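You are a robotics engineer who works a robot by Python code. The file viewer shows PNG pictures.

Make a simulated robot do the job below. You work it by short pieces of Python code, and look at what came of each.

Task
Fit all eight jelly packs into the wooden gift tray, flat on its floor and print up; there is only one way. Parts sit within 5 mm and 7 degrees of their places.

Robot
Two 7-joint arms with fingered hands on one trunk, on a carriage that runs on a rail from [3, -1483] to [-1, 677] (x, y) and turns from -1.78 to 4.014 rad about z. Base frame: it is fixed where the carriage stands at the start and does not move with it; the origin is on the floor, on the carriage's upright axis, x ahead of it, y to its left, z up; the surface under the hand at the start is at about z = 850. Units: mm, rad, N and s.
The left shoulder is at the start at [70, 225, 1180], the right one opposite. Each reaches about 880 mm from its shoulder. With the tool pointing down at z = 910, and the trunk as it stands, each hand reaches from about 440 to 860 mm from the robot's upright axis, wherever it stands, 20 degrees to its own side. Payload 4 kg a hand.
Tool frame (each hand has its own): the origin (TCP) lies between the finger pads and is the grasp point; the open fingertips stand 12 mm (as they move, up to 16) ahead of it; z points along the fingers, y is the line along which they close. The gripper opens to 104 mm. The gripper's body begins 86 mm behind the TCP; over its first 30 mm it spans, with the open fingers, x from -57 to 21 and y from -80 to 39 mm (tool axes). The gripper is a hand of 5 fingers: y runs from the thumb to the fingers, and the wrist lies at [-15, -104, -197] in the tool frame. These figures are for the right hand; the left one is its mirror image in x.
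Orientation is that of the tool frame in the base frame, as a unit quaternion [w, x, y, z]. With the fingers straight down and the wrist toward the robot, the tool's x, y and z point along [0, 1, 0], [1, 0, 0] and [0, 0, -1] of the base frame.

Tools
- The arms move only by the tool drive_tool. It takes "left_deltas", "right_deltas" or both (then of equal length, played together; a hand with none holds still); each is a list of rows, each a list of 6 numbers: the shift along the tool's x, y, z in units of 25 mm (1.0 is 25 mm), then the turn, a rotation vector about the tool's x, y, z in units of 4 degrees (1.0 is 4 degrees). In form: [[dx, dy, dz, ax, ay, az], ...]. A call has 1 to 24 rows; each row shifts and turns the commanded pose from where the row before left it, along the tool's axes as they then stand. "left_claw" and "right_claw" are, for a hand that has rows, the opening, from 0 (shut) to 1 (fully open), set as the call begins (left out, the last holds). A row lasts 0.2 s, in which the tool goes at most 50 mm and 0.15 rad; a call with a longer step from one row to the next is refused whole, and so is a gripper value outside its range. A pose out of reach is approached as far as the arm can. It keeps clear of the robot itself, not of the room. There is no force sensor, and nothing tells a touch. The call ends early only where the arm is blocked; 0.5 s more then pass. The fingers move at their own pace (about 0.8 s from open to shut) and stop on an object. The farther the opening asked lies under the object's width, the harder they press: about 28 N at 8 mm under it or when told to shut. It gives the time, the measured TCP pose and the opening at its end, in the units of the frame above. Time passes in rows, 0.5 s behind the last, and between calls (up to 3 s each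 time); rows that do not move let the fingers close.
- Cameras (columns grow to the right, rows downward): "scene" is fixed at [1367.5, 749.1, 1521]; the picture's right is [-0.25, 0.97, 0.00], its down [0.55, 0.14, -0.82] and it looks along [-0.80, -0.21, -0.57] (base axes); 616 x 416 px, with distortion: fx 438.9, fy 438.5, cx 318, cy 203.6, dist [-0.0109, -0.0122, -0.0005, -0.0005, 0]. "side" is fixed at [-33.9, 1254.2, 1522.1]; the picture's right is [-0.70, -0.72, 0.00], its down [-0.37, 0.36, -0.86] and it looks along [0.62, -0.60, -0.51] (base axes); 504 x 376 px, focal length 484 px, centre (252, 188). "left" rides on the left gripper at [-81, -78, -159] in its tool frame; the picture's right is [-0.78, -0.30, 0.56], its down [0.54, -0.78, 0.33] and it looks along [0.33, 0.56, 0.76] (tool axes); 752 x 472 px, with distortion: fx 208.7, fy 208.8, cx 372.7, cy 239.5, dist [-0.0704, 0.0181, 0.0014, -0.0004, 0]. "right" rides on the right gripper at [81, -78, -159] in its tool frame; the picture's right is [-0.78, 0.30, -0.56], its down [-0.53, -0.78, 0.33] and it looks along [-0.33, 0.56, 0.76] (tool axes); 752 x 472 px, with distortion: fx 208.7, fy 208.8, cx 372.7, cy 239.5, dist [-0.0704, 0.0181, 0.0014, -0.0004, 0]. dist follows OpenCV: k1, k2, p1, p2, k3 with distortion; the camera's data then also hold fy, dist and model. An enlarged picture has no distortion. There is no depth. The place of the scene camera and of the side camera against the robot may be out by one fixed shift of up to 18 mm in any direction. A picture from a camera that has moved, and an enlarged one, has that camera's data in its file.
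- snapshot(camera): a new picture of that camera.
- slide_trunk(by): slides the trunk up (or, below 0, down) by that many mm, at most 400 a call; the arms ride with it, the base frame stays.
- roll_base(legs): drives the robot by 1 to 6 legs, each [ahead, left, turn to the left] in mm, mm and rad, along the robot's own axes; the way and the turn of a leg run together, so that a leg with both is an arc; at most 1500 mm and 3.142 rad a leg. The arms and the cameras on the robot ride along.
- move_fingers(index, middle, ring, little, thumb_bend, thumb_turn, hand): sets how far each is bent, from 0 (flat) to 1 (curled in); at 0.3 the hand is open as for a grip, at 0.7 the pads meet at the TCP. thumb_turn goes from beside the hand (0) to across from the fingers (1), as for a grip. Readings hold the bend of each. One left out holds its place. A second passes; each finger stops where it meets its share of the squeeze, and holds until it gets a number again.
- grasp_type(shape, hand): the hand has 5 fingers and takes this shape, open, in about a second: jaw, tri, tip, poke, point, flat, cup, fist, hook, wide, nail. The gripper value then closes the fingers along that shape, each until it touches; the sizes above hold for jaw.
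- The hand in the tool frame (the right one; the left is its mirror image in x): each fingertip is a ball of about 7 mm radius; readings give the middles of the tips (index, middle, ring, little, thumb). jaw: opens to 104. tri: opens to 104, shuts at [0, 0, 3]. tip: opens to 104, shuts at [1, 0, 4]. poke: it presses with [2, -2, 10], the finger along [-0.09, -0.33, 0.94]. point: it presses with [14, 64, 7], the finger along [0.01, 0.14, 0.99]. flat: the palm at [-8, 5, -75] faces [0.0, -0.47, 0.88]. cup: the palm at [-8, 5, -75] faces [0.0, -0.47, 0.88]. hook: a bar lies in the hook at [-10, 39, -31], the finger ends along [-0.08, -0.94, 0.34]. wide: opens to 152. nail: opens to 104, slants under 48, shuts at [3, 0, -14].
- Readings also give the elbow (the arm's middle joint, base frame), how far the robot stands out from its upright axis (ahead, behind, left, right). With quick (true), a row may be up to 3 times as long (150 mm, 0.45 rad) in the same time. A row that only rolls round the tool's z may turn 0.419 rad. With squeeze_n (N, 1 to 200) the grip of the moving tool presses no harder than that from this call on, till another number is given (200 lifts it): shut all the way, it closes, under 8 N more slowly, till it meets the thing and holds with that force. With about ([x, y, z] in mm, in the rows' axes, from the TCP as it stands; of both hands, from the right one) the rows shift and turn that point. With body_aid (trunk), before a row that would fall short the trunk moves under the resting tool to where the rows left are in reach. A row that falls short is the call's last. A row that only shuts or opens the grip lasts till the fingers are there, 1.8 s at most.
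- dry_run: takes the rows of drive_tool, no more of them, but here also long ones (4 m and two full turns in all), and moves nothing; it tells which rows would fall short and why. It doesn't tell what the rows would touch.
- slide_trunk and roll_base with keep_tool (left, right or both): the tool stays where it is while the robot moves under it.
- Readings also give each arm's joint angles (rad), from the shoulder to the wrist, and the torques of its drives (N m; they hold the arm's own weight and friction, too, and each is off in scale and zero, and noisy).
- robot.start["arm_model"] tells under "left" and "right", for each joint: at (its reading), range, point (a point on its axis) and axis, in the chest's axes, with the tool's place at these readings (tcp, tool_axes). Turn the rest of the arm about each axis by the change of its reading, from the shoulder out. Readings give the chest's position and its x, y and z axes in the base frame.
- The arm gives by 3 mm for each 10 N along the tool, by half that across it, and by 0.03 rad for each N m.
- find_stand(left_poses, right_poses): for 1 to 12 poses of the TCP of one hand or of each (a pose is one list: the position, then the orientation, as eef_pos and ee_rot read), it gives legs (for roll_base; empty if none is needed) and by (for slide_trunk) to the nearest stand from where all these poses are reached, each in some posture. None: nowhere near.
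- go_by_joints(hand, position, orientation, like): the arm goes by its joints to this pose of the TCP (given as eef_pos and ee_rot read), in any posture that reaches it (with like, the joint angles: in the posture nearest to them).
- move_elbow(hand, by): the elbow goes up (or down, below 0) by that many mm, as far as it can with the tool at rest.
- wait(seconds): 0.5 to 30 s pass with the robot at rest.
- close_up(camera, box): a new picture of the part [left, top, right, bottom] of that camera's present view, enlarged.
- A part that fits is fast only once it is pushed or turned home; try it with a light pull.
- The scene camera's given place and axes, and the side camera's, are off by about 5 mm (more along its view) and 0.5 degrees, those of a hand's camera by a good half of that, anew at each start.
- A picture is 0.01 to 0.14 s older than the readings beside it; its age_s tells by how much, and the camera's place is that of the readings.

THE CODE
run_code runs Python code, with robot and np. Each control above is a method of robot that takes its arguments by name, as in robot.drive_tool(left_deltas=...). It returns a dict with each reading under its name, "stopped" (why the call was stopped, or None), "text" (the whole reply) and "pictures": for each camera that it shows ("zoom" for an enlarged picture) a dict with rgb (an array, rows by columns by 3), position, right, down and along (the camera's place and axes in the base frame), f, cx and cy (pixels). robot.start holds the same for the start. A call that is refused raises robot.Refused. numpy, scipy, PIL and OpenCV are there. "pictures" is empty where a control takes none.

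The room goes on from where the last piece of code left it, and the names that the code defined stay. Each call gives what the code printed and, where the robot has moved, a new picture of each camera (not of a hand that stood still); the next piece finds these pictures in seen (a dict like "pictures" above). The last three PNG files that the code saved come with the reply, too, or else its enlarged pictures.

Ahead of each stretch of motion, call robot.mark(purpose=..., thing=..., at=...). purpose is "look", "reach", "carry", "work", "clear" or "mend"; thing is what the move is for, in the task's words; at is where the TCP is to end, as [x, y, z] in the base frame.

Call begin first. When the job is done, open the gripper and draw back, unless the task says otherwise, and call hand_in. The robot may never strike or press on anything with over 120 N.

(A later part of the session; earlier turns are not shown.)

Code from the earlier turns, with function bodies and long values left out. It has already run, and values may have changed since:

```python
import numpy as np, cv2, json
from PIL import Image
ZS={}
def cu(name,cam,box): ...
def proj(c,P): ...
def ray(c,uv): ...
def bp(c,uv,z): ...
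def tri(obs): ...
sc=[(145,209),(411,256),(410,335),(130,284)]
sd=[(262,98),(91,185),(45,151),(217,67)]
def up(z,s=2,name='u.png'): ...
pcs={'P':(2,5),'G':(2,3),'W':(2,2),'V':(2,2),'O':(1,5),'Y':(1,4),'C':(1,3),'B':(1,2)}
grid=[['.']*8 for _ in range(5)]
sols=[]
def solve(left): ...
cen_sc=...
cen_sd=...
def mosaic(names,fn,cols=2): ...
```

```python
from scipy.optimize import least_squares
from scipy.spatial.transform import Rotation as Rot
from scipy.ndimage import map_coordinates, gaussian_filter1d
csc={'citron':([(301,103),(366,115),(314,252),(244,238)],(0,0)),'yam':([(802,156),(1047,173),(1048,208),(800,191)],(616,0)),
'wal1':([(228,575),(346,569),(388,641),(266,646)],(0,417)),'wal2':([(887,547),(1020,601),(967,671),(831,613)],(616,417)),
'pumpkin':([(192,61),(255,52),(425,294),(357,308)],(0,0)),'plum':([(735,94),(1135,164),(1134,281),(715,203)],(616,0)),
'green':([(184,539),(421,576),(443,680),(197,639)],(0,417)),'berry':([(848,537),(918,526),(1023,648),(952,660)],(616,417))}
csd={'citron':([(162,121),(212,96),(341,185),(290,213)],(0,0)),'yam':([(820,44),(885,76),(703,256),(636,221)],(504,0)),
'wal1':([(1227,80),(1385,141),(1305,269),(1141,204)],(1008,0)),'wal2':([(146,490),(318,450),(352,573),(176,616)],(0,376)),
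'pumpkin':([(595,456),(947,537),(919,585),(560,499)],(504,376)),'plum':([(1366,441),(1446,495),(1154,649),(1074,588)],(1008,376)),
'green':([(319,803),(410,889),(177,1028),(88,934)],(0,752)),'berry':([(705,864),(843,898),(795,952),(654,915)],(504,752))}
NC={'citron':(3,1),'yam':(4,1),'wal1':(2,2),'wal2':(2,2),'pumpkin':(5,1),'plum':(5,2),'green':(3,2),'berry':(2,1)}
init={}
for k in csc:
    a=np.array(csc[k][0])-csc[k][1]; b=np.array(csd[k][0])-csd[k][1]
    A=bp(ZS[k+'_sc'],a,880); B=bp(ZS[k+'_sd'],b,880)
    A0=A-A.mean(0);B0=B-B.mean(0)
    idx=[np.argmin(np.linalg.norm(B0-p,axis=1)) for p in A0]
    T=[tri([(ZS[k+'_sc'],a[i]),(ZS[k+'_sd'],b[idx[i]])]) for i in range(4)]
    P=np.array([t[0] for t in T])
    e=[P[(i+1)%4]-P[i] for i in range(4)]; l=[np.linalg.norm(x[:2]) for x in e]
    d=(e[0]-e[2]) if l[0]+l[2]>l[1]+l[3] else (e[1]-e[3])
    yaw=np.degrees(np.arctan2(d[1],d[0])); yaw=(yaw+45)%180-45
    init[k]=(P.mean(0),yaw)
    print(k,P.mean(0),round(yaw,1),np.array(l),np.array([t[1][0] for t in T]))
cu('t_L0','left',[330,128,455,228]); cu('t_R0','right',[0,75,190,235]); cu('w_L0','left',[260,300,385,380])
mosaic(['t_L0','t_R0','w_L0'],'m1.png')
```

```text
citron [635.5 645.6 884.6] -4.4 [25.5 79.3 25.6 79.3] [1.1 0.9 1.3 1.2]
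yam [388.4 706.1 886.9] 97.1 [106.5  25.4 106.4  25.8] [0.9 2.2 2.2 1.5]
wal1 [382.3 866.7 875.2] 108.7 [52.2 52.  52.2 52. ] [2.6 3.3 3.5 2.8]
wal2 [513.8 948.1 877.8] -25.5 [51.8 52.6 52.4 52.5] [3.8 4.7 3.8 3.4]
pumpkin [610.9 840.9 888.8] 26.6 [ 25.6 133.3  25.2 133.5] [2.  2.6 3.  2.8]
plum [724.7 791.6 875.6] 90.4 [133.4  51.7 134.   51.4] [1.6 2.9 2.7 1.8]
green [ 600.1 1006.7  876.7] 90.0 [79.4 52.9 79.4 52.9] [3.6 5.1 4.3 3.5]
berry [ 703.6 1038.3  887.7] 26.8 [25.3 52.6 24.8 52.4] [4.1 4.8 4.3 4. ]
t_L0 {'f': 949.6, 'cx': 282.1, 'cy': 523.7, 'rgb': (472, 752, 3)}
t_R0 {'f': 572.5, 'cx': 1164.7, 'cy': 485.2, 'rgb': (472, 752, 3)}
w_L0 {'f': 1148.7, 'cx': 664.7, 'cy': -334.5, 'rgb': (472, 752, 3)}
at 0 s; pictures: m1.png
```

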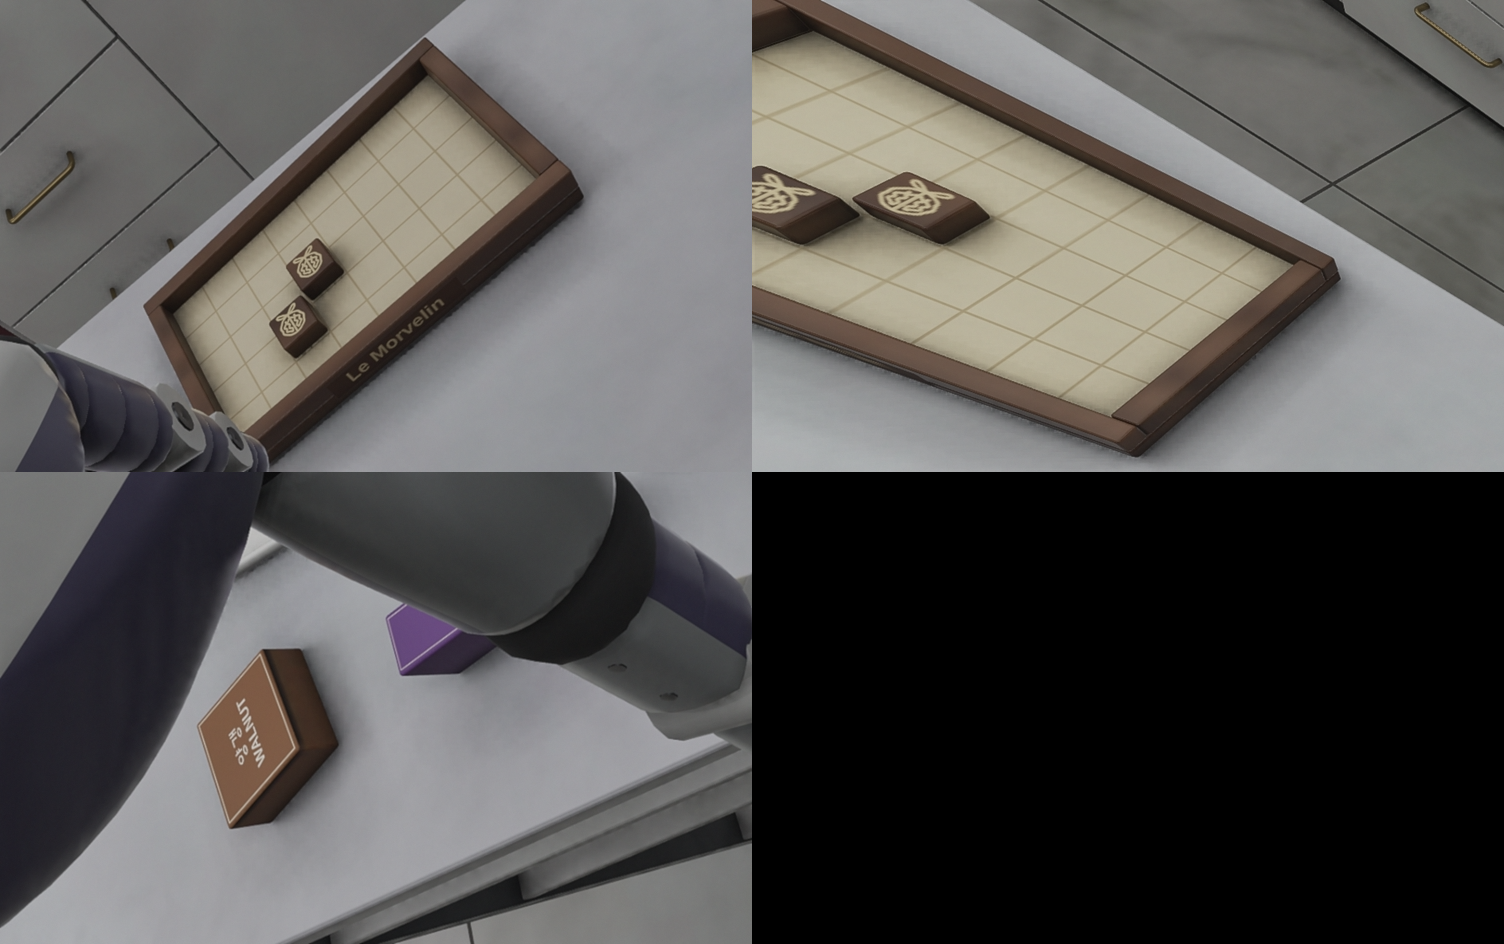

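```python
def camfix(c,name,cp):
    # cp: dict name-> 6 vector (dx,dy,dz mm ; rotvec rad), in the camera's own axes (right,down,along)
    d=cp[name]; Rm=np.stack([c['right'],c['down'],c['along']],1).astype(float)
    u,_,vt=np.linalg.svd(Rm); Rm=u@vt
    R2=Rm@Rot.from_rotvec(d[3:6]).as_matrix()
    o={k:v for k,v in c.items()}
    o['position']=np.array(c['position'])+Rm@d[:3]; o['right']=R2[:,0]; o['down']=R2[:,1]; o['along']=R2[:,2]
    return o
def gray(c,mode):
    im=c['rgb'].astype(np.float32)
    return im.mean(2) if mode=='grid' else (im[...,2]*0.5+im.mean(2)*0.5)
def ridge_img(c,mode,sig=1.0):
    g=gray(c,mode); g=cv2.GaussianBlur(g,(0,0),0.6*sig)
    k=cv2.getStructuringElement(cv2.MORPH_ELLIPSE,(int(6*sig)|1,int(6*sig)|1))
    return cv2.morphologyEx(g,cv2.MORPH_BLACKHAT if mode=='grid' else cv2.MORPH_TOPHAT,k)
def samp(im,uv): return map_coordinates(im,[uv[...,1]-0.5,uv[...,0]-0.5],order=1,mode='constant',cval=0)
def coarse(c,segs,mode,rng,sig=1.0):
    R=np.minimum(ridge_img(c,mode,sig),14 if mode=='grid' else 50); R=cv2.GaussianBlur(R,(0,0),1.0)
    pts=np.concatenate([proj(c,np.linspace(a,b,24)) for a,b in segs])
    g=np.arange(-rng,rng+0.1,1.0); S=np.stack(np.meshgrid(g,g),-1).reshape(-1,2)
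    sc=samp(R,pts[None]+S[:,None]).mean(1)
    return S[np.argmax(sc)],sc.max()
def ridges(c,segs,mode,off=(0,0),w=3.0,step=6.0,thr=None,sig=1.0):
    R=ridge_img(c,mode,sig); H,W=R.shape; out=[]
    thr=thr or (4 if mode=='grid' else 12)
    s=np.arange(-w,w+0.01,0.25)
    for i,(a,b) in enumerate(segs):
        a=np.array(a);b=np.array(b); n=max(2,int(np.linalg.norm(b-a)/step))
        for j in range(n):
            P=a+(b-a)*np.linspace((j+.1)/n,(j+.9)/n,7)[:,None]
            uv=proj(c,P)+off
            if uv.min()<4 or uv[:,0].max()>W-4 or uv[:,1].max()>H-4: continue
            d=uv[-1]-uv[0]; d/=np.linalg.norm(d); nn=np.array([-d[1],d[0]])
            pr=samp(R,uv[None]+s[:,None,None]*nn)
            p=pr.mean(1); k=np.argmax(p)
            if k<2 or k>len(s)-3 or p[k]<thr or pr[k].min()<0.35*p[k]: continue
            lo=k;hi=k
            while lo>0 and p[lo-1]>0.6*p[k]: lo-=1
            while hi<len(s)-1 and p[hi+1]>0.6*p[k]: hi+=1
            ww=p[lo:hi+1]-0.6*p[k]; s0=(ww*s[lo:hi+1]).sum()/ww.sum()
            out.append((i,uv[3]+s0*nn))
    return out
def lres(c,segs,meas):
    if not meas: return np.zeros(0)
    segs=np.array(segs); I=np.array([m[0] for m in meas]); U=np.array([m[1] for m in meas])
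    A=proj(c,segs[:,0])[I];B=proj(c,segs[:,1])[I]; d=B-A; d/=np.linalg.norm(d,axis=1,keepdims=True)
    return (U-A)[:,0]*-d[:,1]+(U-A)[:,1]*d[:,0]
def Rz(deg):
    a=np.radians(deg); return np.array([[np.cos(a),-np.sin(a),0],[np.sin(a),np.cos(a),0],[0,0,1]])
CELL=27.0
def tray_pt(T,r,cc,dz=0,cell=None):
    cell=cell or CELL
    return np.array(T[:3])+Rz(T[3])@np.array([(r-2.5)*cell,(cc-4)*cell,dz])
def tray_segs(T,cell=None):
    s=[(tray_pt(T,r,0.15,0,cell),tray_pt(T,r,7.85,0,cell)) for r in range(1,5)]
    s+=[(tray_pt(T,0.15,q,0,cell),tray_pt(T,4.85,q,0,cell)) for q in range(1,8)]
    return s
def rect_segs(p,L,W,Rm=None,trim=1.5):
    Rm=Rz(p[3]) if Rm is None else Rm; c=np.array(p[:3]); l=L/2;w=W/2
    q=[((-l+trim,-w),(l-trim,-w)),((-l+trim,w),(l-trim,w)),((-l,-w+trim),(-l,w-trim)),((l,-w+trim),(l,w-trim))]
    return [(c+Rm@np.array([*a,0]),c+Rm@np.array([*b,0])) for a,b in q]
def draw(c,segs=(),pts=(),s=2,col=(0,255,255)):
    im=cv2.resize(c['rgb'],None,fx=s,fy=s,interpolation=cv2.INTER_CUBIC).copy()
    for a,b in segs:
        uv=(proj(c,np.linspace(a,b,8))*s-0.5)
        if np.abs(uv).max()<1e4: cv2.polylines(im,[np.round(uv*16).astype(np.int32)],False,col,1,cv2.LINE_AA,4)
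    for p in pts:
        cv2.circle(im,tuple(int(x) for x in np.round((np.array(p)*s-0.5)*16)),24,(255,0,0),-1,cv2.LINE_AA,4)
    return im
# local fits per picture (object pose free) to collect line measurements
def local_fit(c,segfun,p0,mode,rng,free,sig=1.0):
    p=np.array(p0,float); off,sc=coarse(c,segfun(p),mode,rng,sig)
    for w in (5,3,2.5):
        m=ridges(c,segfun(p),mode,off,w,sig=sig); off=(0,0)
        def f(x):
            q=p.copy(); q[free]=x; return np.r_[lres(c,segfun(q),m),0.02*(x-np.array(p0)[free])]
        x=least_squares(f,p[free],loss='cauchy',f_scale=0.5).x; p[free]=x
    r=lres(c,segfun(p),m); m=[a for a,b in zip(m,r) if abs(b)<1.0]
    return p,m,np.std(lres(c,segfun(p),m))
T0=[672.7,473.3,859,5.8]
MEAS=[]; ims=[]
for n,cam,rng in [('t1_sc','scene',10),('t2_sc','scene',10),('t1_sd','side',10),('t2_sd','side',10),('t_L0','left',20),('t_R0','right',20)]:
    p,m,sd_=local_fit(ZS[n],tray_segs,T0,'grid',rng,[0,1,2,3],sig=1.3)
    print(n,p,len(m),round(sd_,2)); MEAS.append((n,cam,'tray',m)); ims.append(draw(ZS[n],tray_segs(p),[a[1] for a in m],1))
mosaic(ims,'m1.png')
ims=[]
for k in NC:
    for suf,cam in (('_sc','scene'),('_sd','side')):
        f=lambda p:rect_segs(p,p[4],p[5])
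        p0=[*init[k][0],init[k][1],NC[k][0]*27-5.5,NC[k][1]*27-(5.5 if NC[k][1]==2 else 4)]
        p,m,sd_=local_fit(ZS[k+suf],f,p0,'white',20,[0,1,3,4,5])
        print(k+suf,p,len(m),round(sd_,2)); MEAS.append((k+suf,cam,k,m)); ims.append(draw(ZS[k+suf],f(p),[a[1] for a in m],1))
mosaic(ims[0::2],'m2.png',3);mosaic(ims[1::2],'m3.png',3)
```

```text
t1_sc [676.9 474.8 864.4   5.5] 188 0.32
t2_sc [677.2 475.  864.7   5.5] 189 0.33
t1_sd [676.6 469.5 858.    5.9] 202 0.15
t2_sd [676.6 469.5 857.9   5.9] 212 0.16
t_L0 [672.5 463.4 865.2   5.6] 223 0.2
t_R0 [674.3 462.5 860.3   6.2] 200 0.38
citron_sc [636.6 646.4 884.6  -4.4  76.1  22.1] 27 0.02
citron_sd [636.2 643.9 884.6  -3.9  75.6  21.9] 30 0.02
yam_sc [388.9 707.4 886.9  96.6 103.6  23.3] 10 0.04
yam_sd [389.  704.  886.9  97.  101.8  21.7] 38 0.02
wal1_sc [384.1 869.2 875.2 108.6  49.2  49.1] 25 0.08
wal1_sd [382.5 863.2 875.2 109.   48.2  48.2] 28 0.01
wal2_sc [515.1 951.5 877.8 -25.7  49.4  49.1] 28 0.04
wal2_sd [513.5 944.2 877.8 -25.3  48.3  48.3] 28 0.01
pumpkin_sc [612.2 843.6 888.8  26.6 130.7  22.2] 45 0.03
pumpkin_sd [611.  838.2 888.8  27.1 129.3  21.8] 48 0.02
plum_sc [726.  793.5 875.6  89.9 131.   49.3] 56 0.09
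plum_sd [725.9 789.  875.6  90.3 129.2  48.5] 56 0.02
green_sc [ 601.  1010.9  876.7   89.9   76.7   49.4] 38 0.1
green_sd [ 599.7 1002.6  876.7   90.2   75.4   48.4] 38 0.02
berry_sc [ 704.2 1042.9  887.7   26.5   49.5   22.3] 20 0.03
berry_sd [ 702.7 1034.4  887.7   27.    48.6   21.8] 20 0.01
at 0 s; pictures: m1.png, m2.png, m3.png
```

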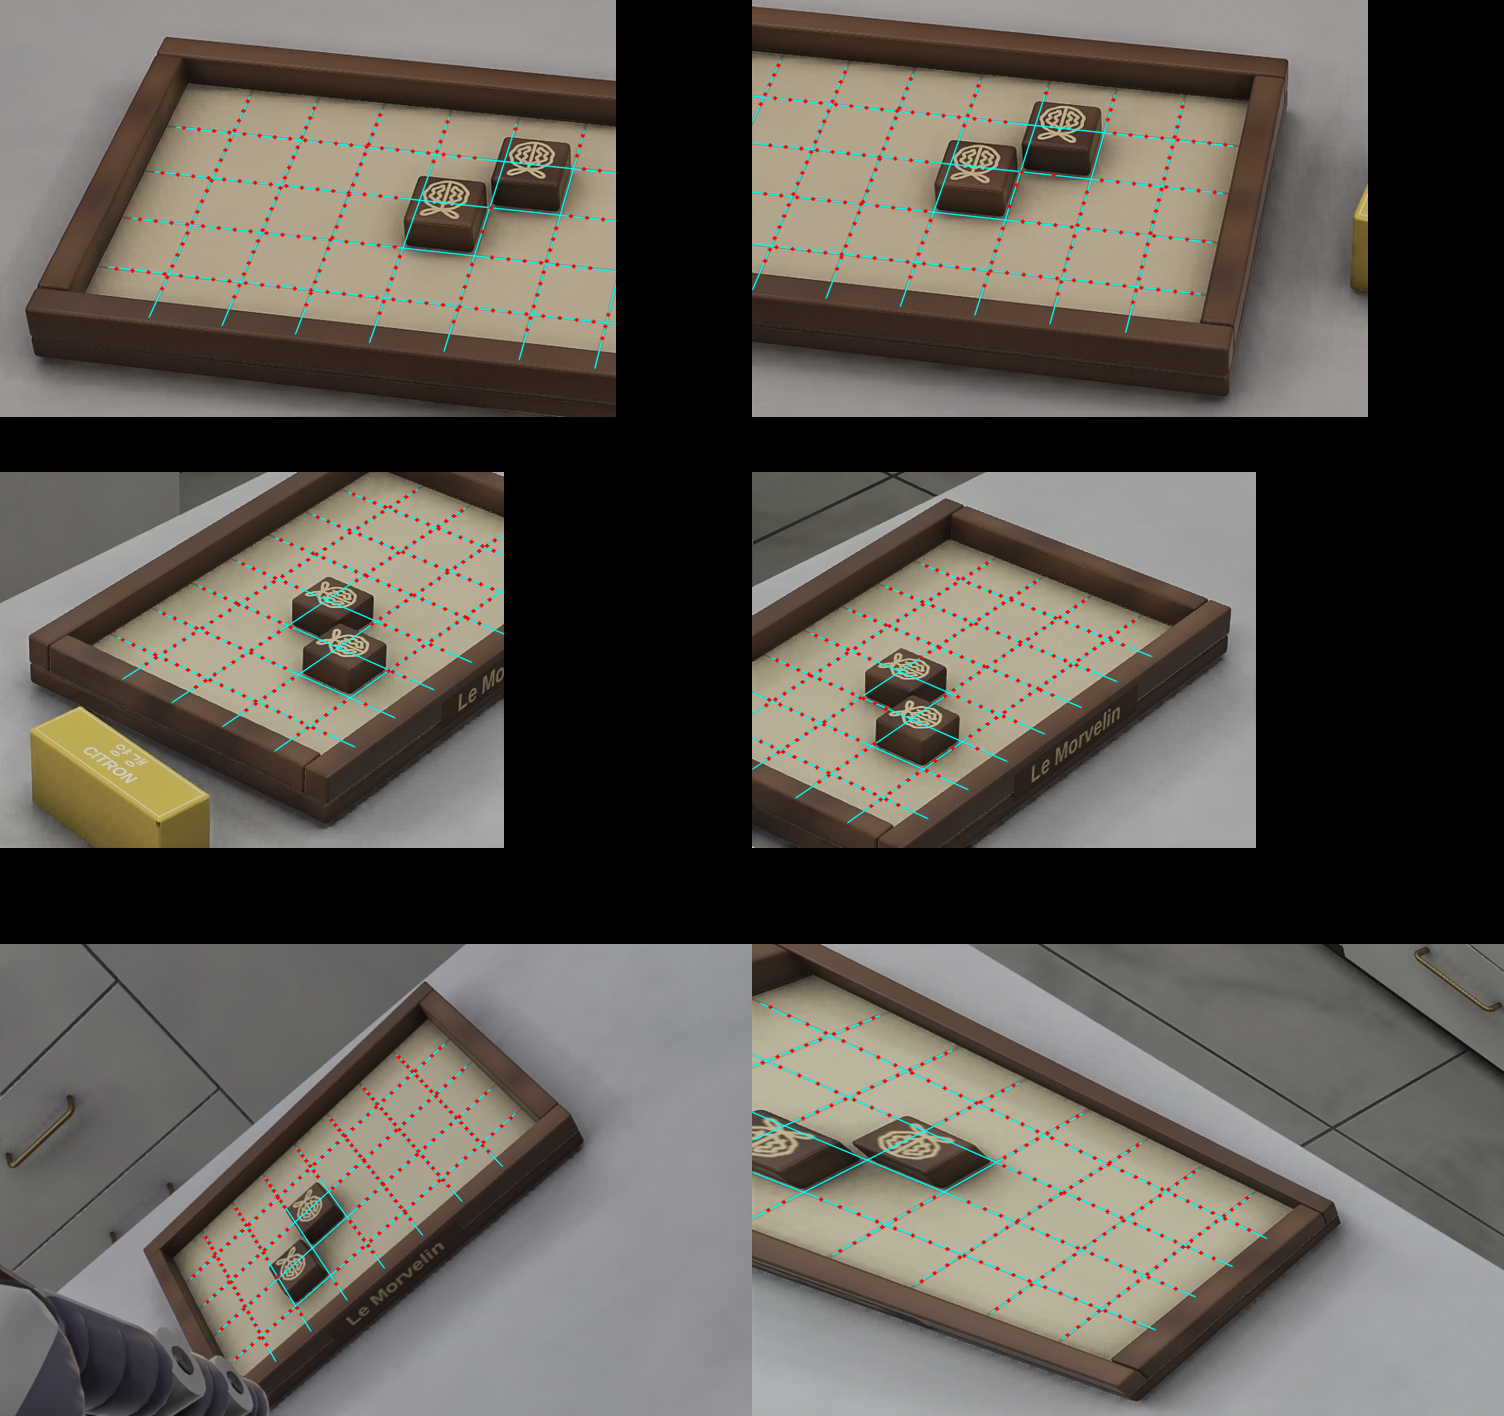

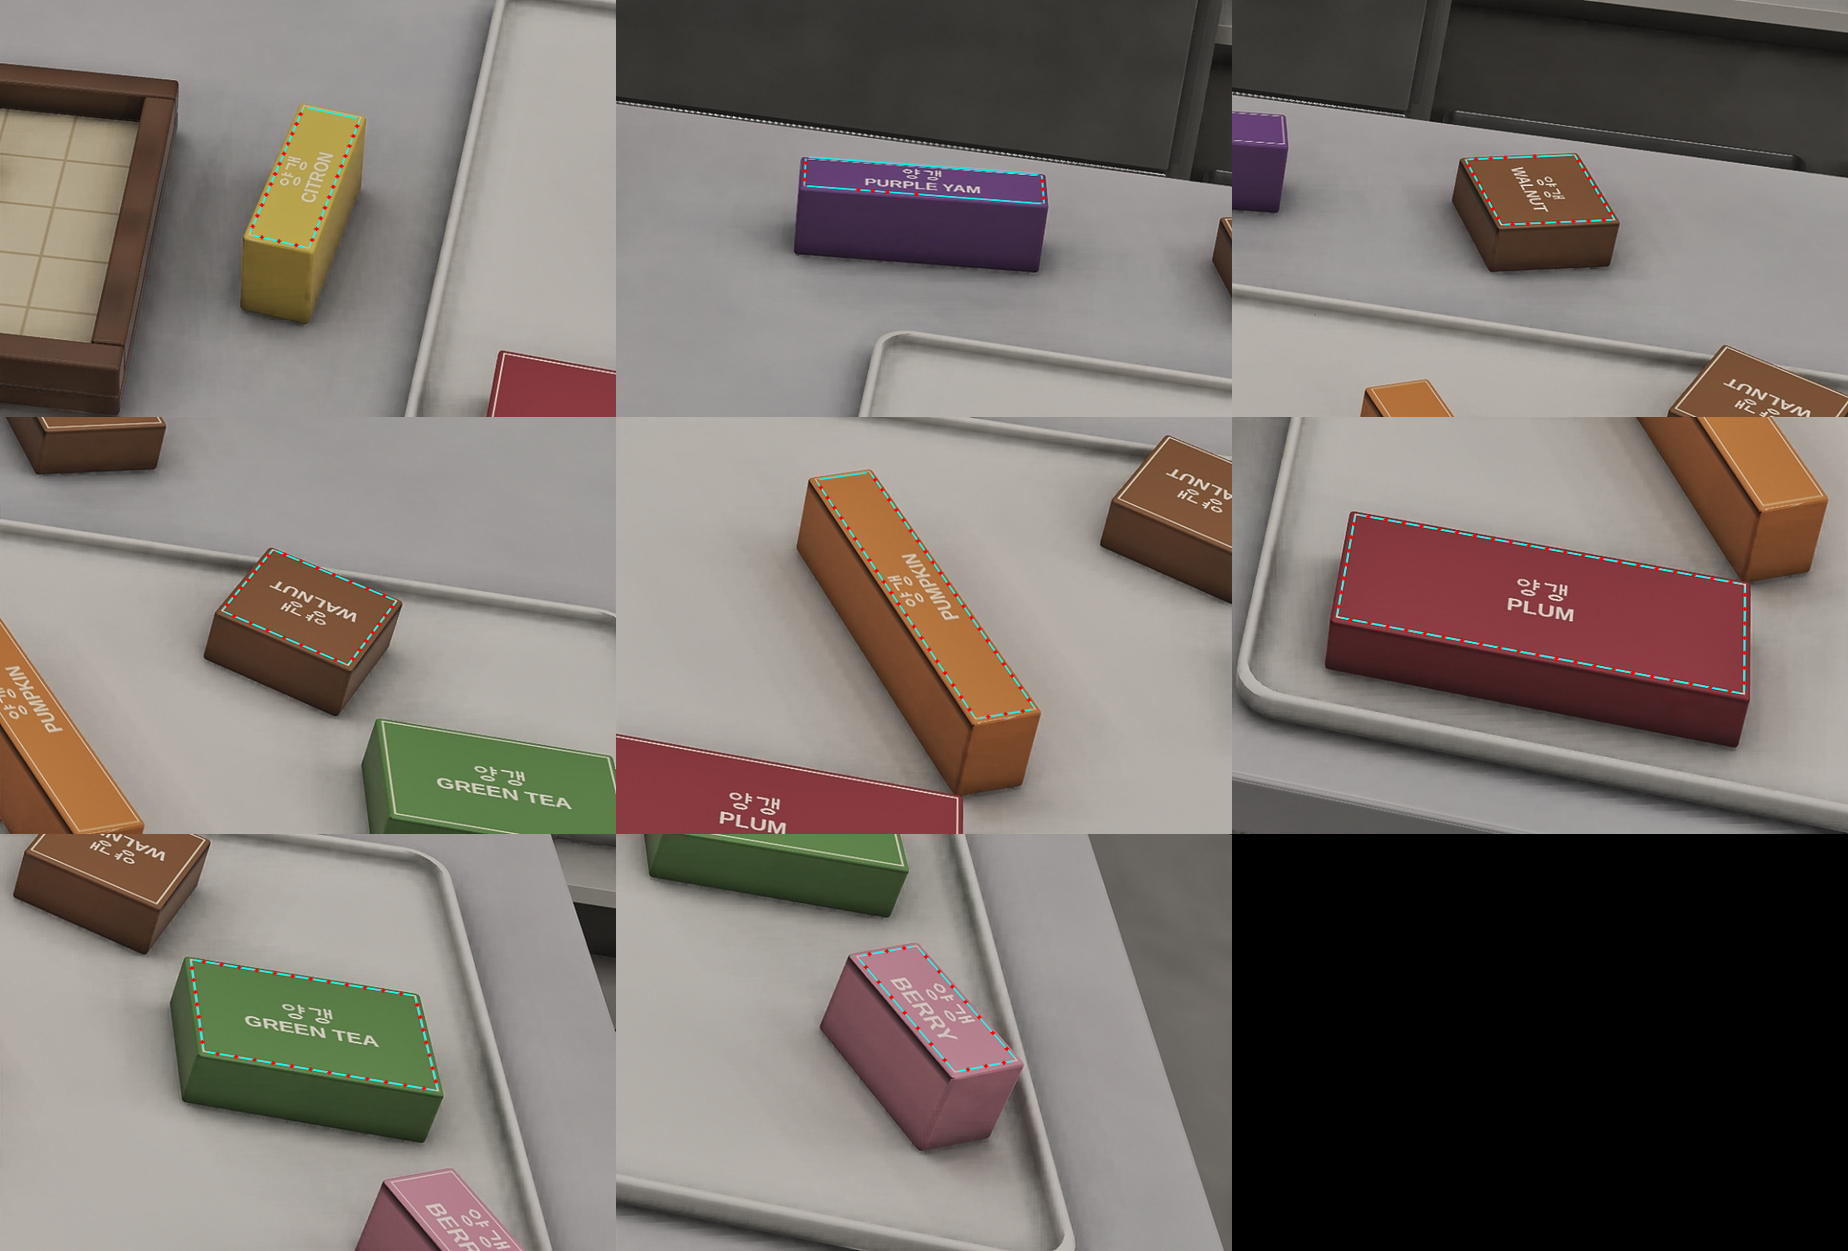

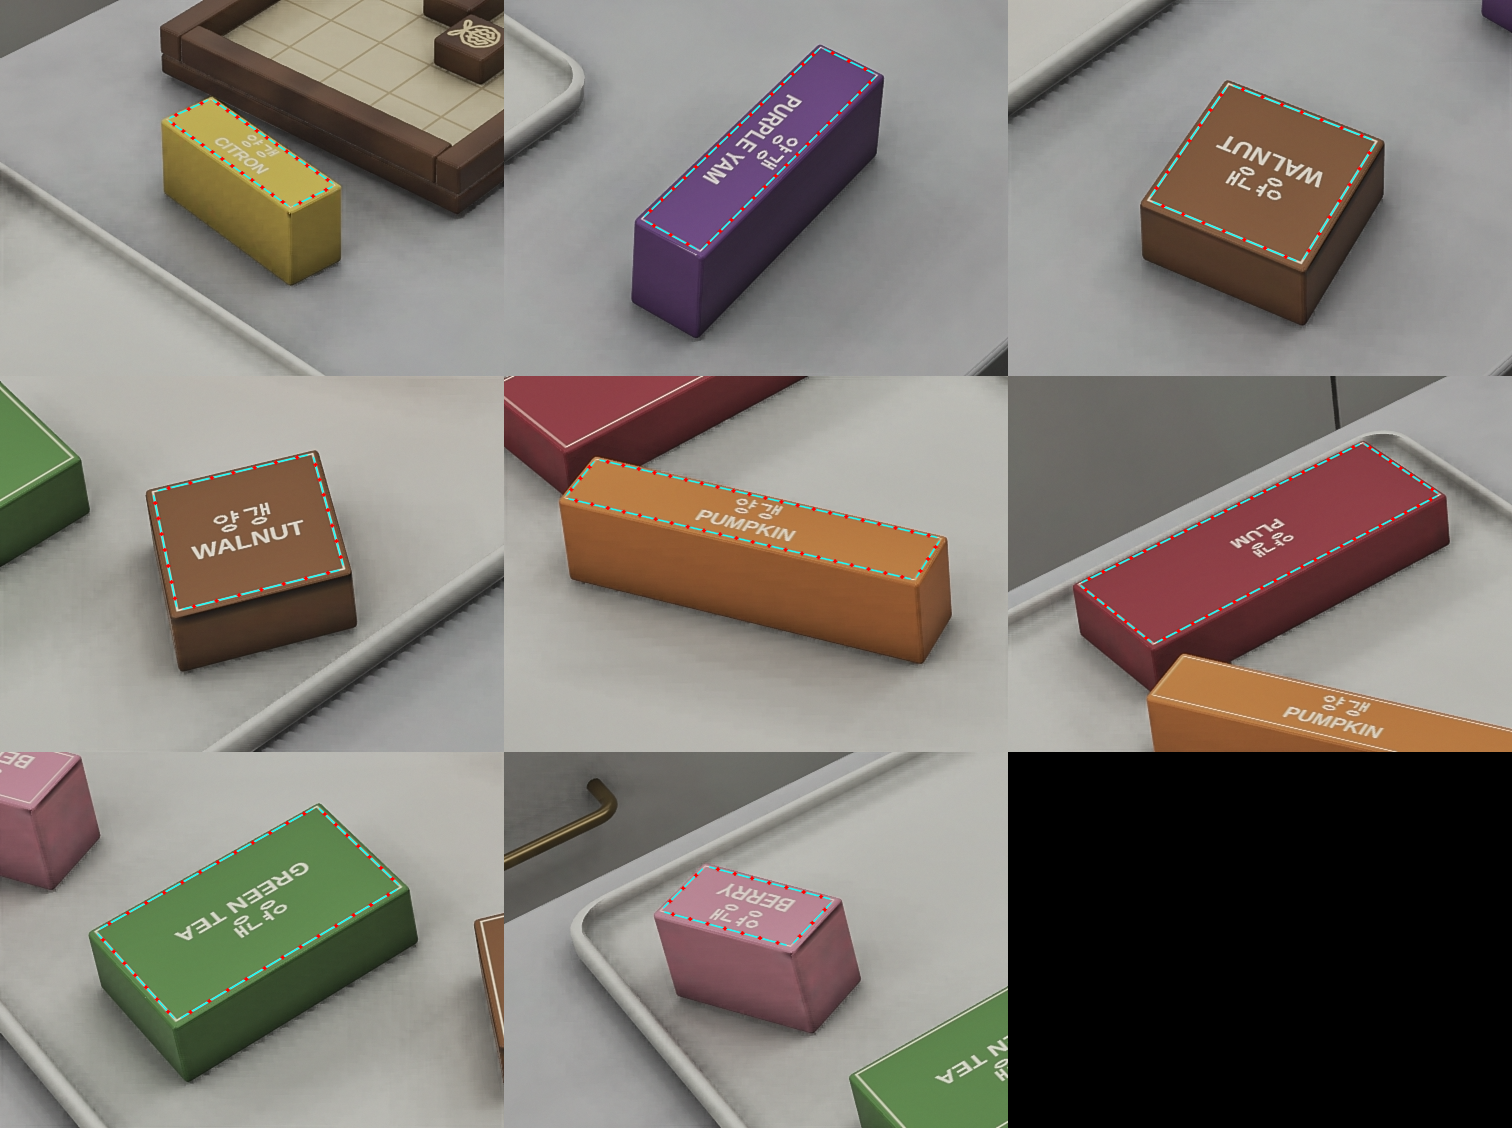

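```python
p,m,sd_=local_fit(ZS['w_L0'],lambda p:rect_segs(p,p[4],p[5]),[381,857,876,108.9,48.7,48.7],'white',30,[0,1,3,4,5]); print(p,len(m),sd_)
MEAS=[x for x in MEAS if x[0]!='w_L0']+[('w_L0','left','wal1',m)]
CAMS=['scene','side','left','right']
def camfix(c,name,cp):
    d=cp[name]; Rm=np.stack([c['right'],c['down'],c['along']],1).astype(float)
    u,_,vt=np.linalg.svd(Rm); Rm=u@vt
    R2=Rm@Rot.from_rotvec(d[3:6]).as_matrix()
    o={k:v for k,v in c.items()}
    o['position']=np.array(c['position'])+Rm@d[:3]; o['right']=R2[:,0]; o['down']=R2[:,1]; o['along']=R2[:,2]
    return o
def tray_segs2(T):
    cx_,cy_=T[4],T[5]
    P=lambda r,q:np.array(T[:3])+Rz(T[3])@np.array([(r-2.5)*cx_,(q-4)*cy_,0])
    return [(P(r,.15),P(r,7.85)) for r in range(1,5)]+[(P(.15,q),P(4.85,q)) for q in range(1,8)]
def pack_params(cp,objs): return np.concatenate([cp[c]*[1,1,1,1e3,1e3,1e3] for c in CAMS]+[objs[k] for k in objs]+[np.zeros(3)])
def unpack(x,keys):
    cp={c:x[6*i:6*i+6]*[1,1,1,1e-3,1e-3,1e-3] for i,c in enumerate(CAMS)}; o=24
    return cp,{k:x[o+6*i:o+6*i+6] for i,k in enumerate(keys)},x[-3:]
def osegs(k,p): return tray_segs2(p) if k.startswith('tray') else rect_segs(p,p[4],p[5])
OBJ={'tray':np.array([675,465,860,5.8,27,27.])}
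for k in NC: OBJ[k]=np.array([*init[k][0],init[k][1],NC[k][0]*27-5.3,NC[k][1]*27-5.3])
CP={c:np.zeros(6) for c in CAMS}
def BA():
    global CP,OBJ
    keys=list(OBJ)
    def f(x):
        cp,ob,sh=unpack(x,keys); r=[]
        for n,cam,k,m in MEAS:
            r.append(lres(camfix(ZS[n],cam,cp),osegs(k,ob[k]),m)/(0.4 if k=='tray' else 0.15))
        for c in ('scene','side'):
            pic=robot.start['pictures'][c]; Rm=np.stack([pic['right'],pic['down'],pic['along']],1)
            r.append((cp[c][:3]-Rm.T@sh)/[3,3,6]); r.append(cp[c][3:]/0.006)
        for c in ('left','right'):
            r.append(cp[c][:3]/2); r.append(cp[c][3:]/0.004)
        r.append(sh/10)
        return np.concatenate(r)
    s=least_squares(f,pack_params(CP,OBJ),loss='soft_l1',f_scale=3)
    CP,OBJ,sh=unpack(s.x,keys)
    print('shift',sh)
    with np.printoptions(precision=2):
        for c in CAMS: print(c,CP[c][:3],np.degrees(CP[c][3:]))
        for k in OBJ: print(k,OBJ[k])
    print([(n,round(float(np.std(lres(camfix(ZS[n],cam,CP),osegs(k,OBJ[k]),m))),2)) for n,cam,k,m in MEAS])
BA()
```

```text
[383.8 855.6 876.  109.   48.9  48.9] 28 0.05078576724580997
shift [-3.9 -2.5  3.4]
scene [-1.24 -4.13  7.13] [-0.15 -0.47 -0.03]
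side [ 4.57 -4.17 -5.75] [-0.04  0.09  0.05]
left [-0.12  0.69  0.52] [-0.17  0.2  -0.08]
right [ 0.77 -0.14  0.06] [-0.41 -0.38  0.18]
tray [672.45 463.93 861.15   5.77  27.1   27.08]
citron [635.38 636.34 885.04  -4.03  76.33  22.06]
yam [387.73 695.18 885.03  96.93 103.13  22.01]
wal1 [381.62 856.3  873.03 108.95  48.85  48.83]
wal2 [513.26 938.8  876.97 -25.37  48.82  48.83]
pumpkin [610.61 832.07 888.98  27.05 130.39  22.03]
plum [724.89 783.19 876.98  90.14 130.11  48.78]
green [599.37 998.08 876.95  90.13  76.02  48.81]
berry [ 702.36 1030.33  888.95   26.94   49.01   22.01]
[('t1_sc', 0.24), ('t2_sc', 0.23), ('t1_sd', 0.16), ('t2_sd', 0.17), ('t_L0', 0.16), ('t_R0', 0.23), ('citron_sc', 0.07), ('citron_sd', 0.08), ('yam_sc', 0.04), ('yam_sd', 0.03), ('wal1_sc', 0.03), ('wal1_sd', 0.02), ('wal2_sc', 0.03), ('wal2_sd', 0.01), ('pumpkin_sc', 0.04), ('pumpkin_sd', 0.03), ('plum_sc', 0.03), ('plum_sd', 0.03), ('green_sc', 0.03), ('green_sd', 0.01), ('berry_sc', 0.03), ('berry_sd', 0.03), ('w_L0', 0.05)]
at 0 s; pictures: none, as the robot has not moved
```

```python
CELL=27.09
def box_segs(c,L,W,H,Rm):
    c=np.array(c[:3]); V=lambda a,b,h:c+Rm@np.array([a*L/2,b*W/2,-h*H])
    s=[]
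    for h in (0,1):
        s+=[(V(-1,-1,h),V(1,-1,h)),(V(1,-1,h),V(1,1,h)),(V(1,1,h),V(-1,1,h)),(V(-1,1,h),V(-1,-1,h))]
    s+=[(V(a,b,0),V(a,b,1)) for a in(-1,1) for b in (-1,1)]
    return s
def crop(im,uv,w,h):
    u=int(np.clip(uv[0]-w/2,0,im.shape[1]-w)); v=int(np.clip(uv[1]-h/2,0,im.shape[0]-h)); return im[v:v+h,u:u+w]
ims=[]
for k,suf,cam in [('wal2','_sd','side'),('wal1','_sc','scene'),('berry','_sd','side'),('berry','_sc','scene')]:
    c=camfix(ZS[k+suf],cam,CP); p=OBJ[k]; H=22 if NC[k][1]==2 else 34
    im=draw(c,box_segs(p,NC[k][0]*CELL-1.5,NC[k][1]*CELL-1.5,H,Rz(p[3])),s=3)
    ims.append(crop(im,proj(c,p[:3]-[0,0,H/2])[0]*3,750,750))
mosaic(ims,'m1.png')
T=OBJ['tray']
def tray_model(T,ix,iy,wall,hh):
    c=np.array(T[:3])+[0,0,hh]
    return box_segs(c,ix,iy,hh,Rz(T[3]))+box_segs(c,ix+2*wall,iy+2*wall,hh+10,Rz(T[3]))
ms=tray_model(T,5*CELL,8*CELL,11,14)+box_segs(tray_pt(T,2.5,4.5,14),25.6,25.6,14,Rz(T[3]))
Image.fromarray(draw(camfix(ZS['t2_sc'],'scene',CP),ms,s=3)).save('m2.png')
Image.fromarray(draw(camfix(ZS['t2_sd'],'side',CP),ms,s=3)).save('m3.png')
```

```text
at 0 s; pictures: m1.png, m2.png, m3.png
```

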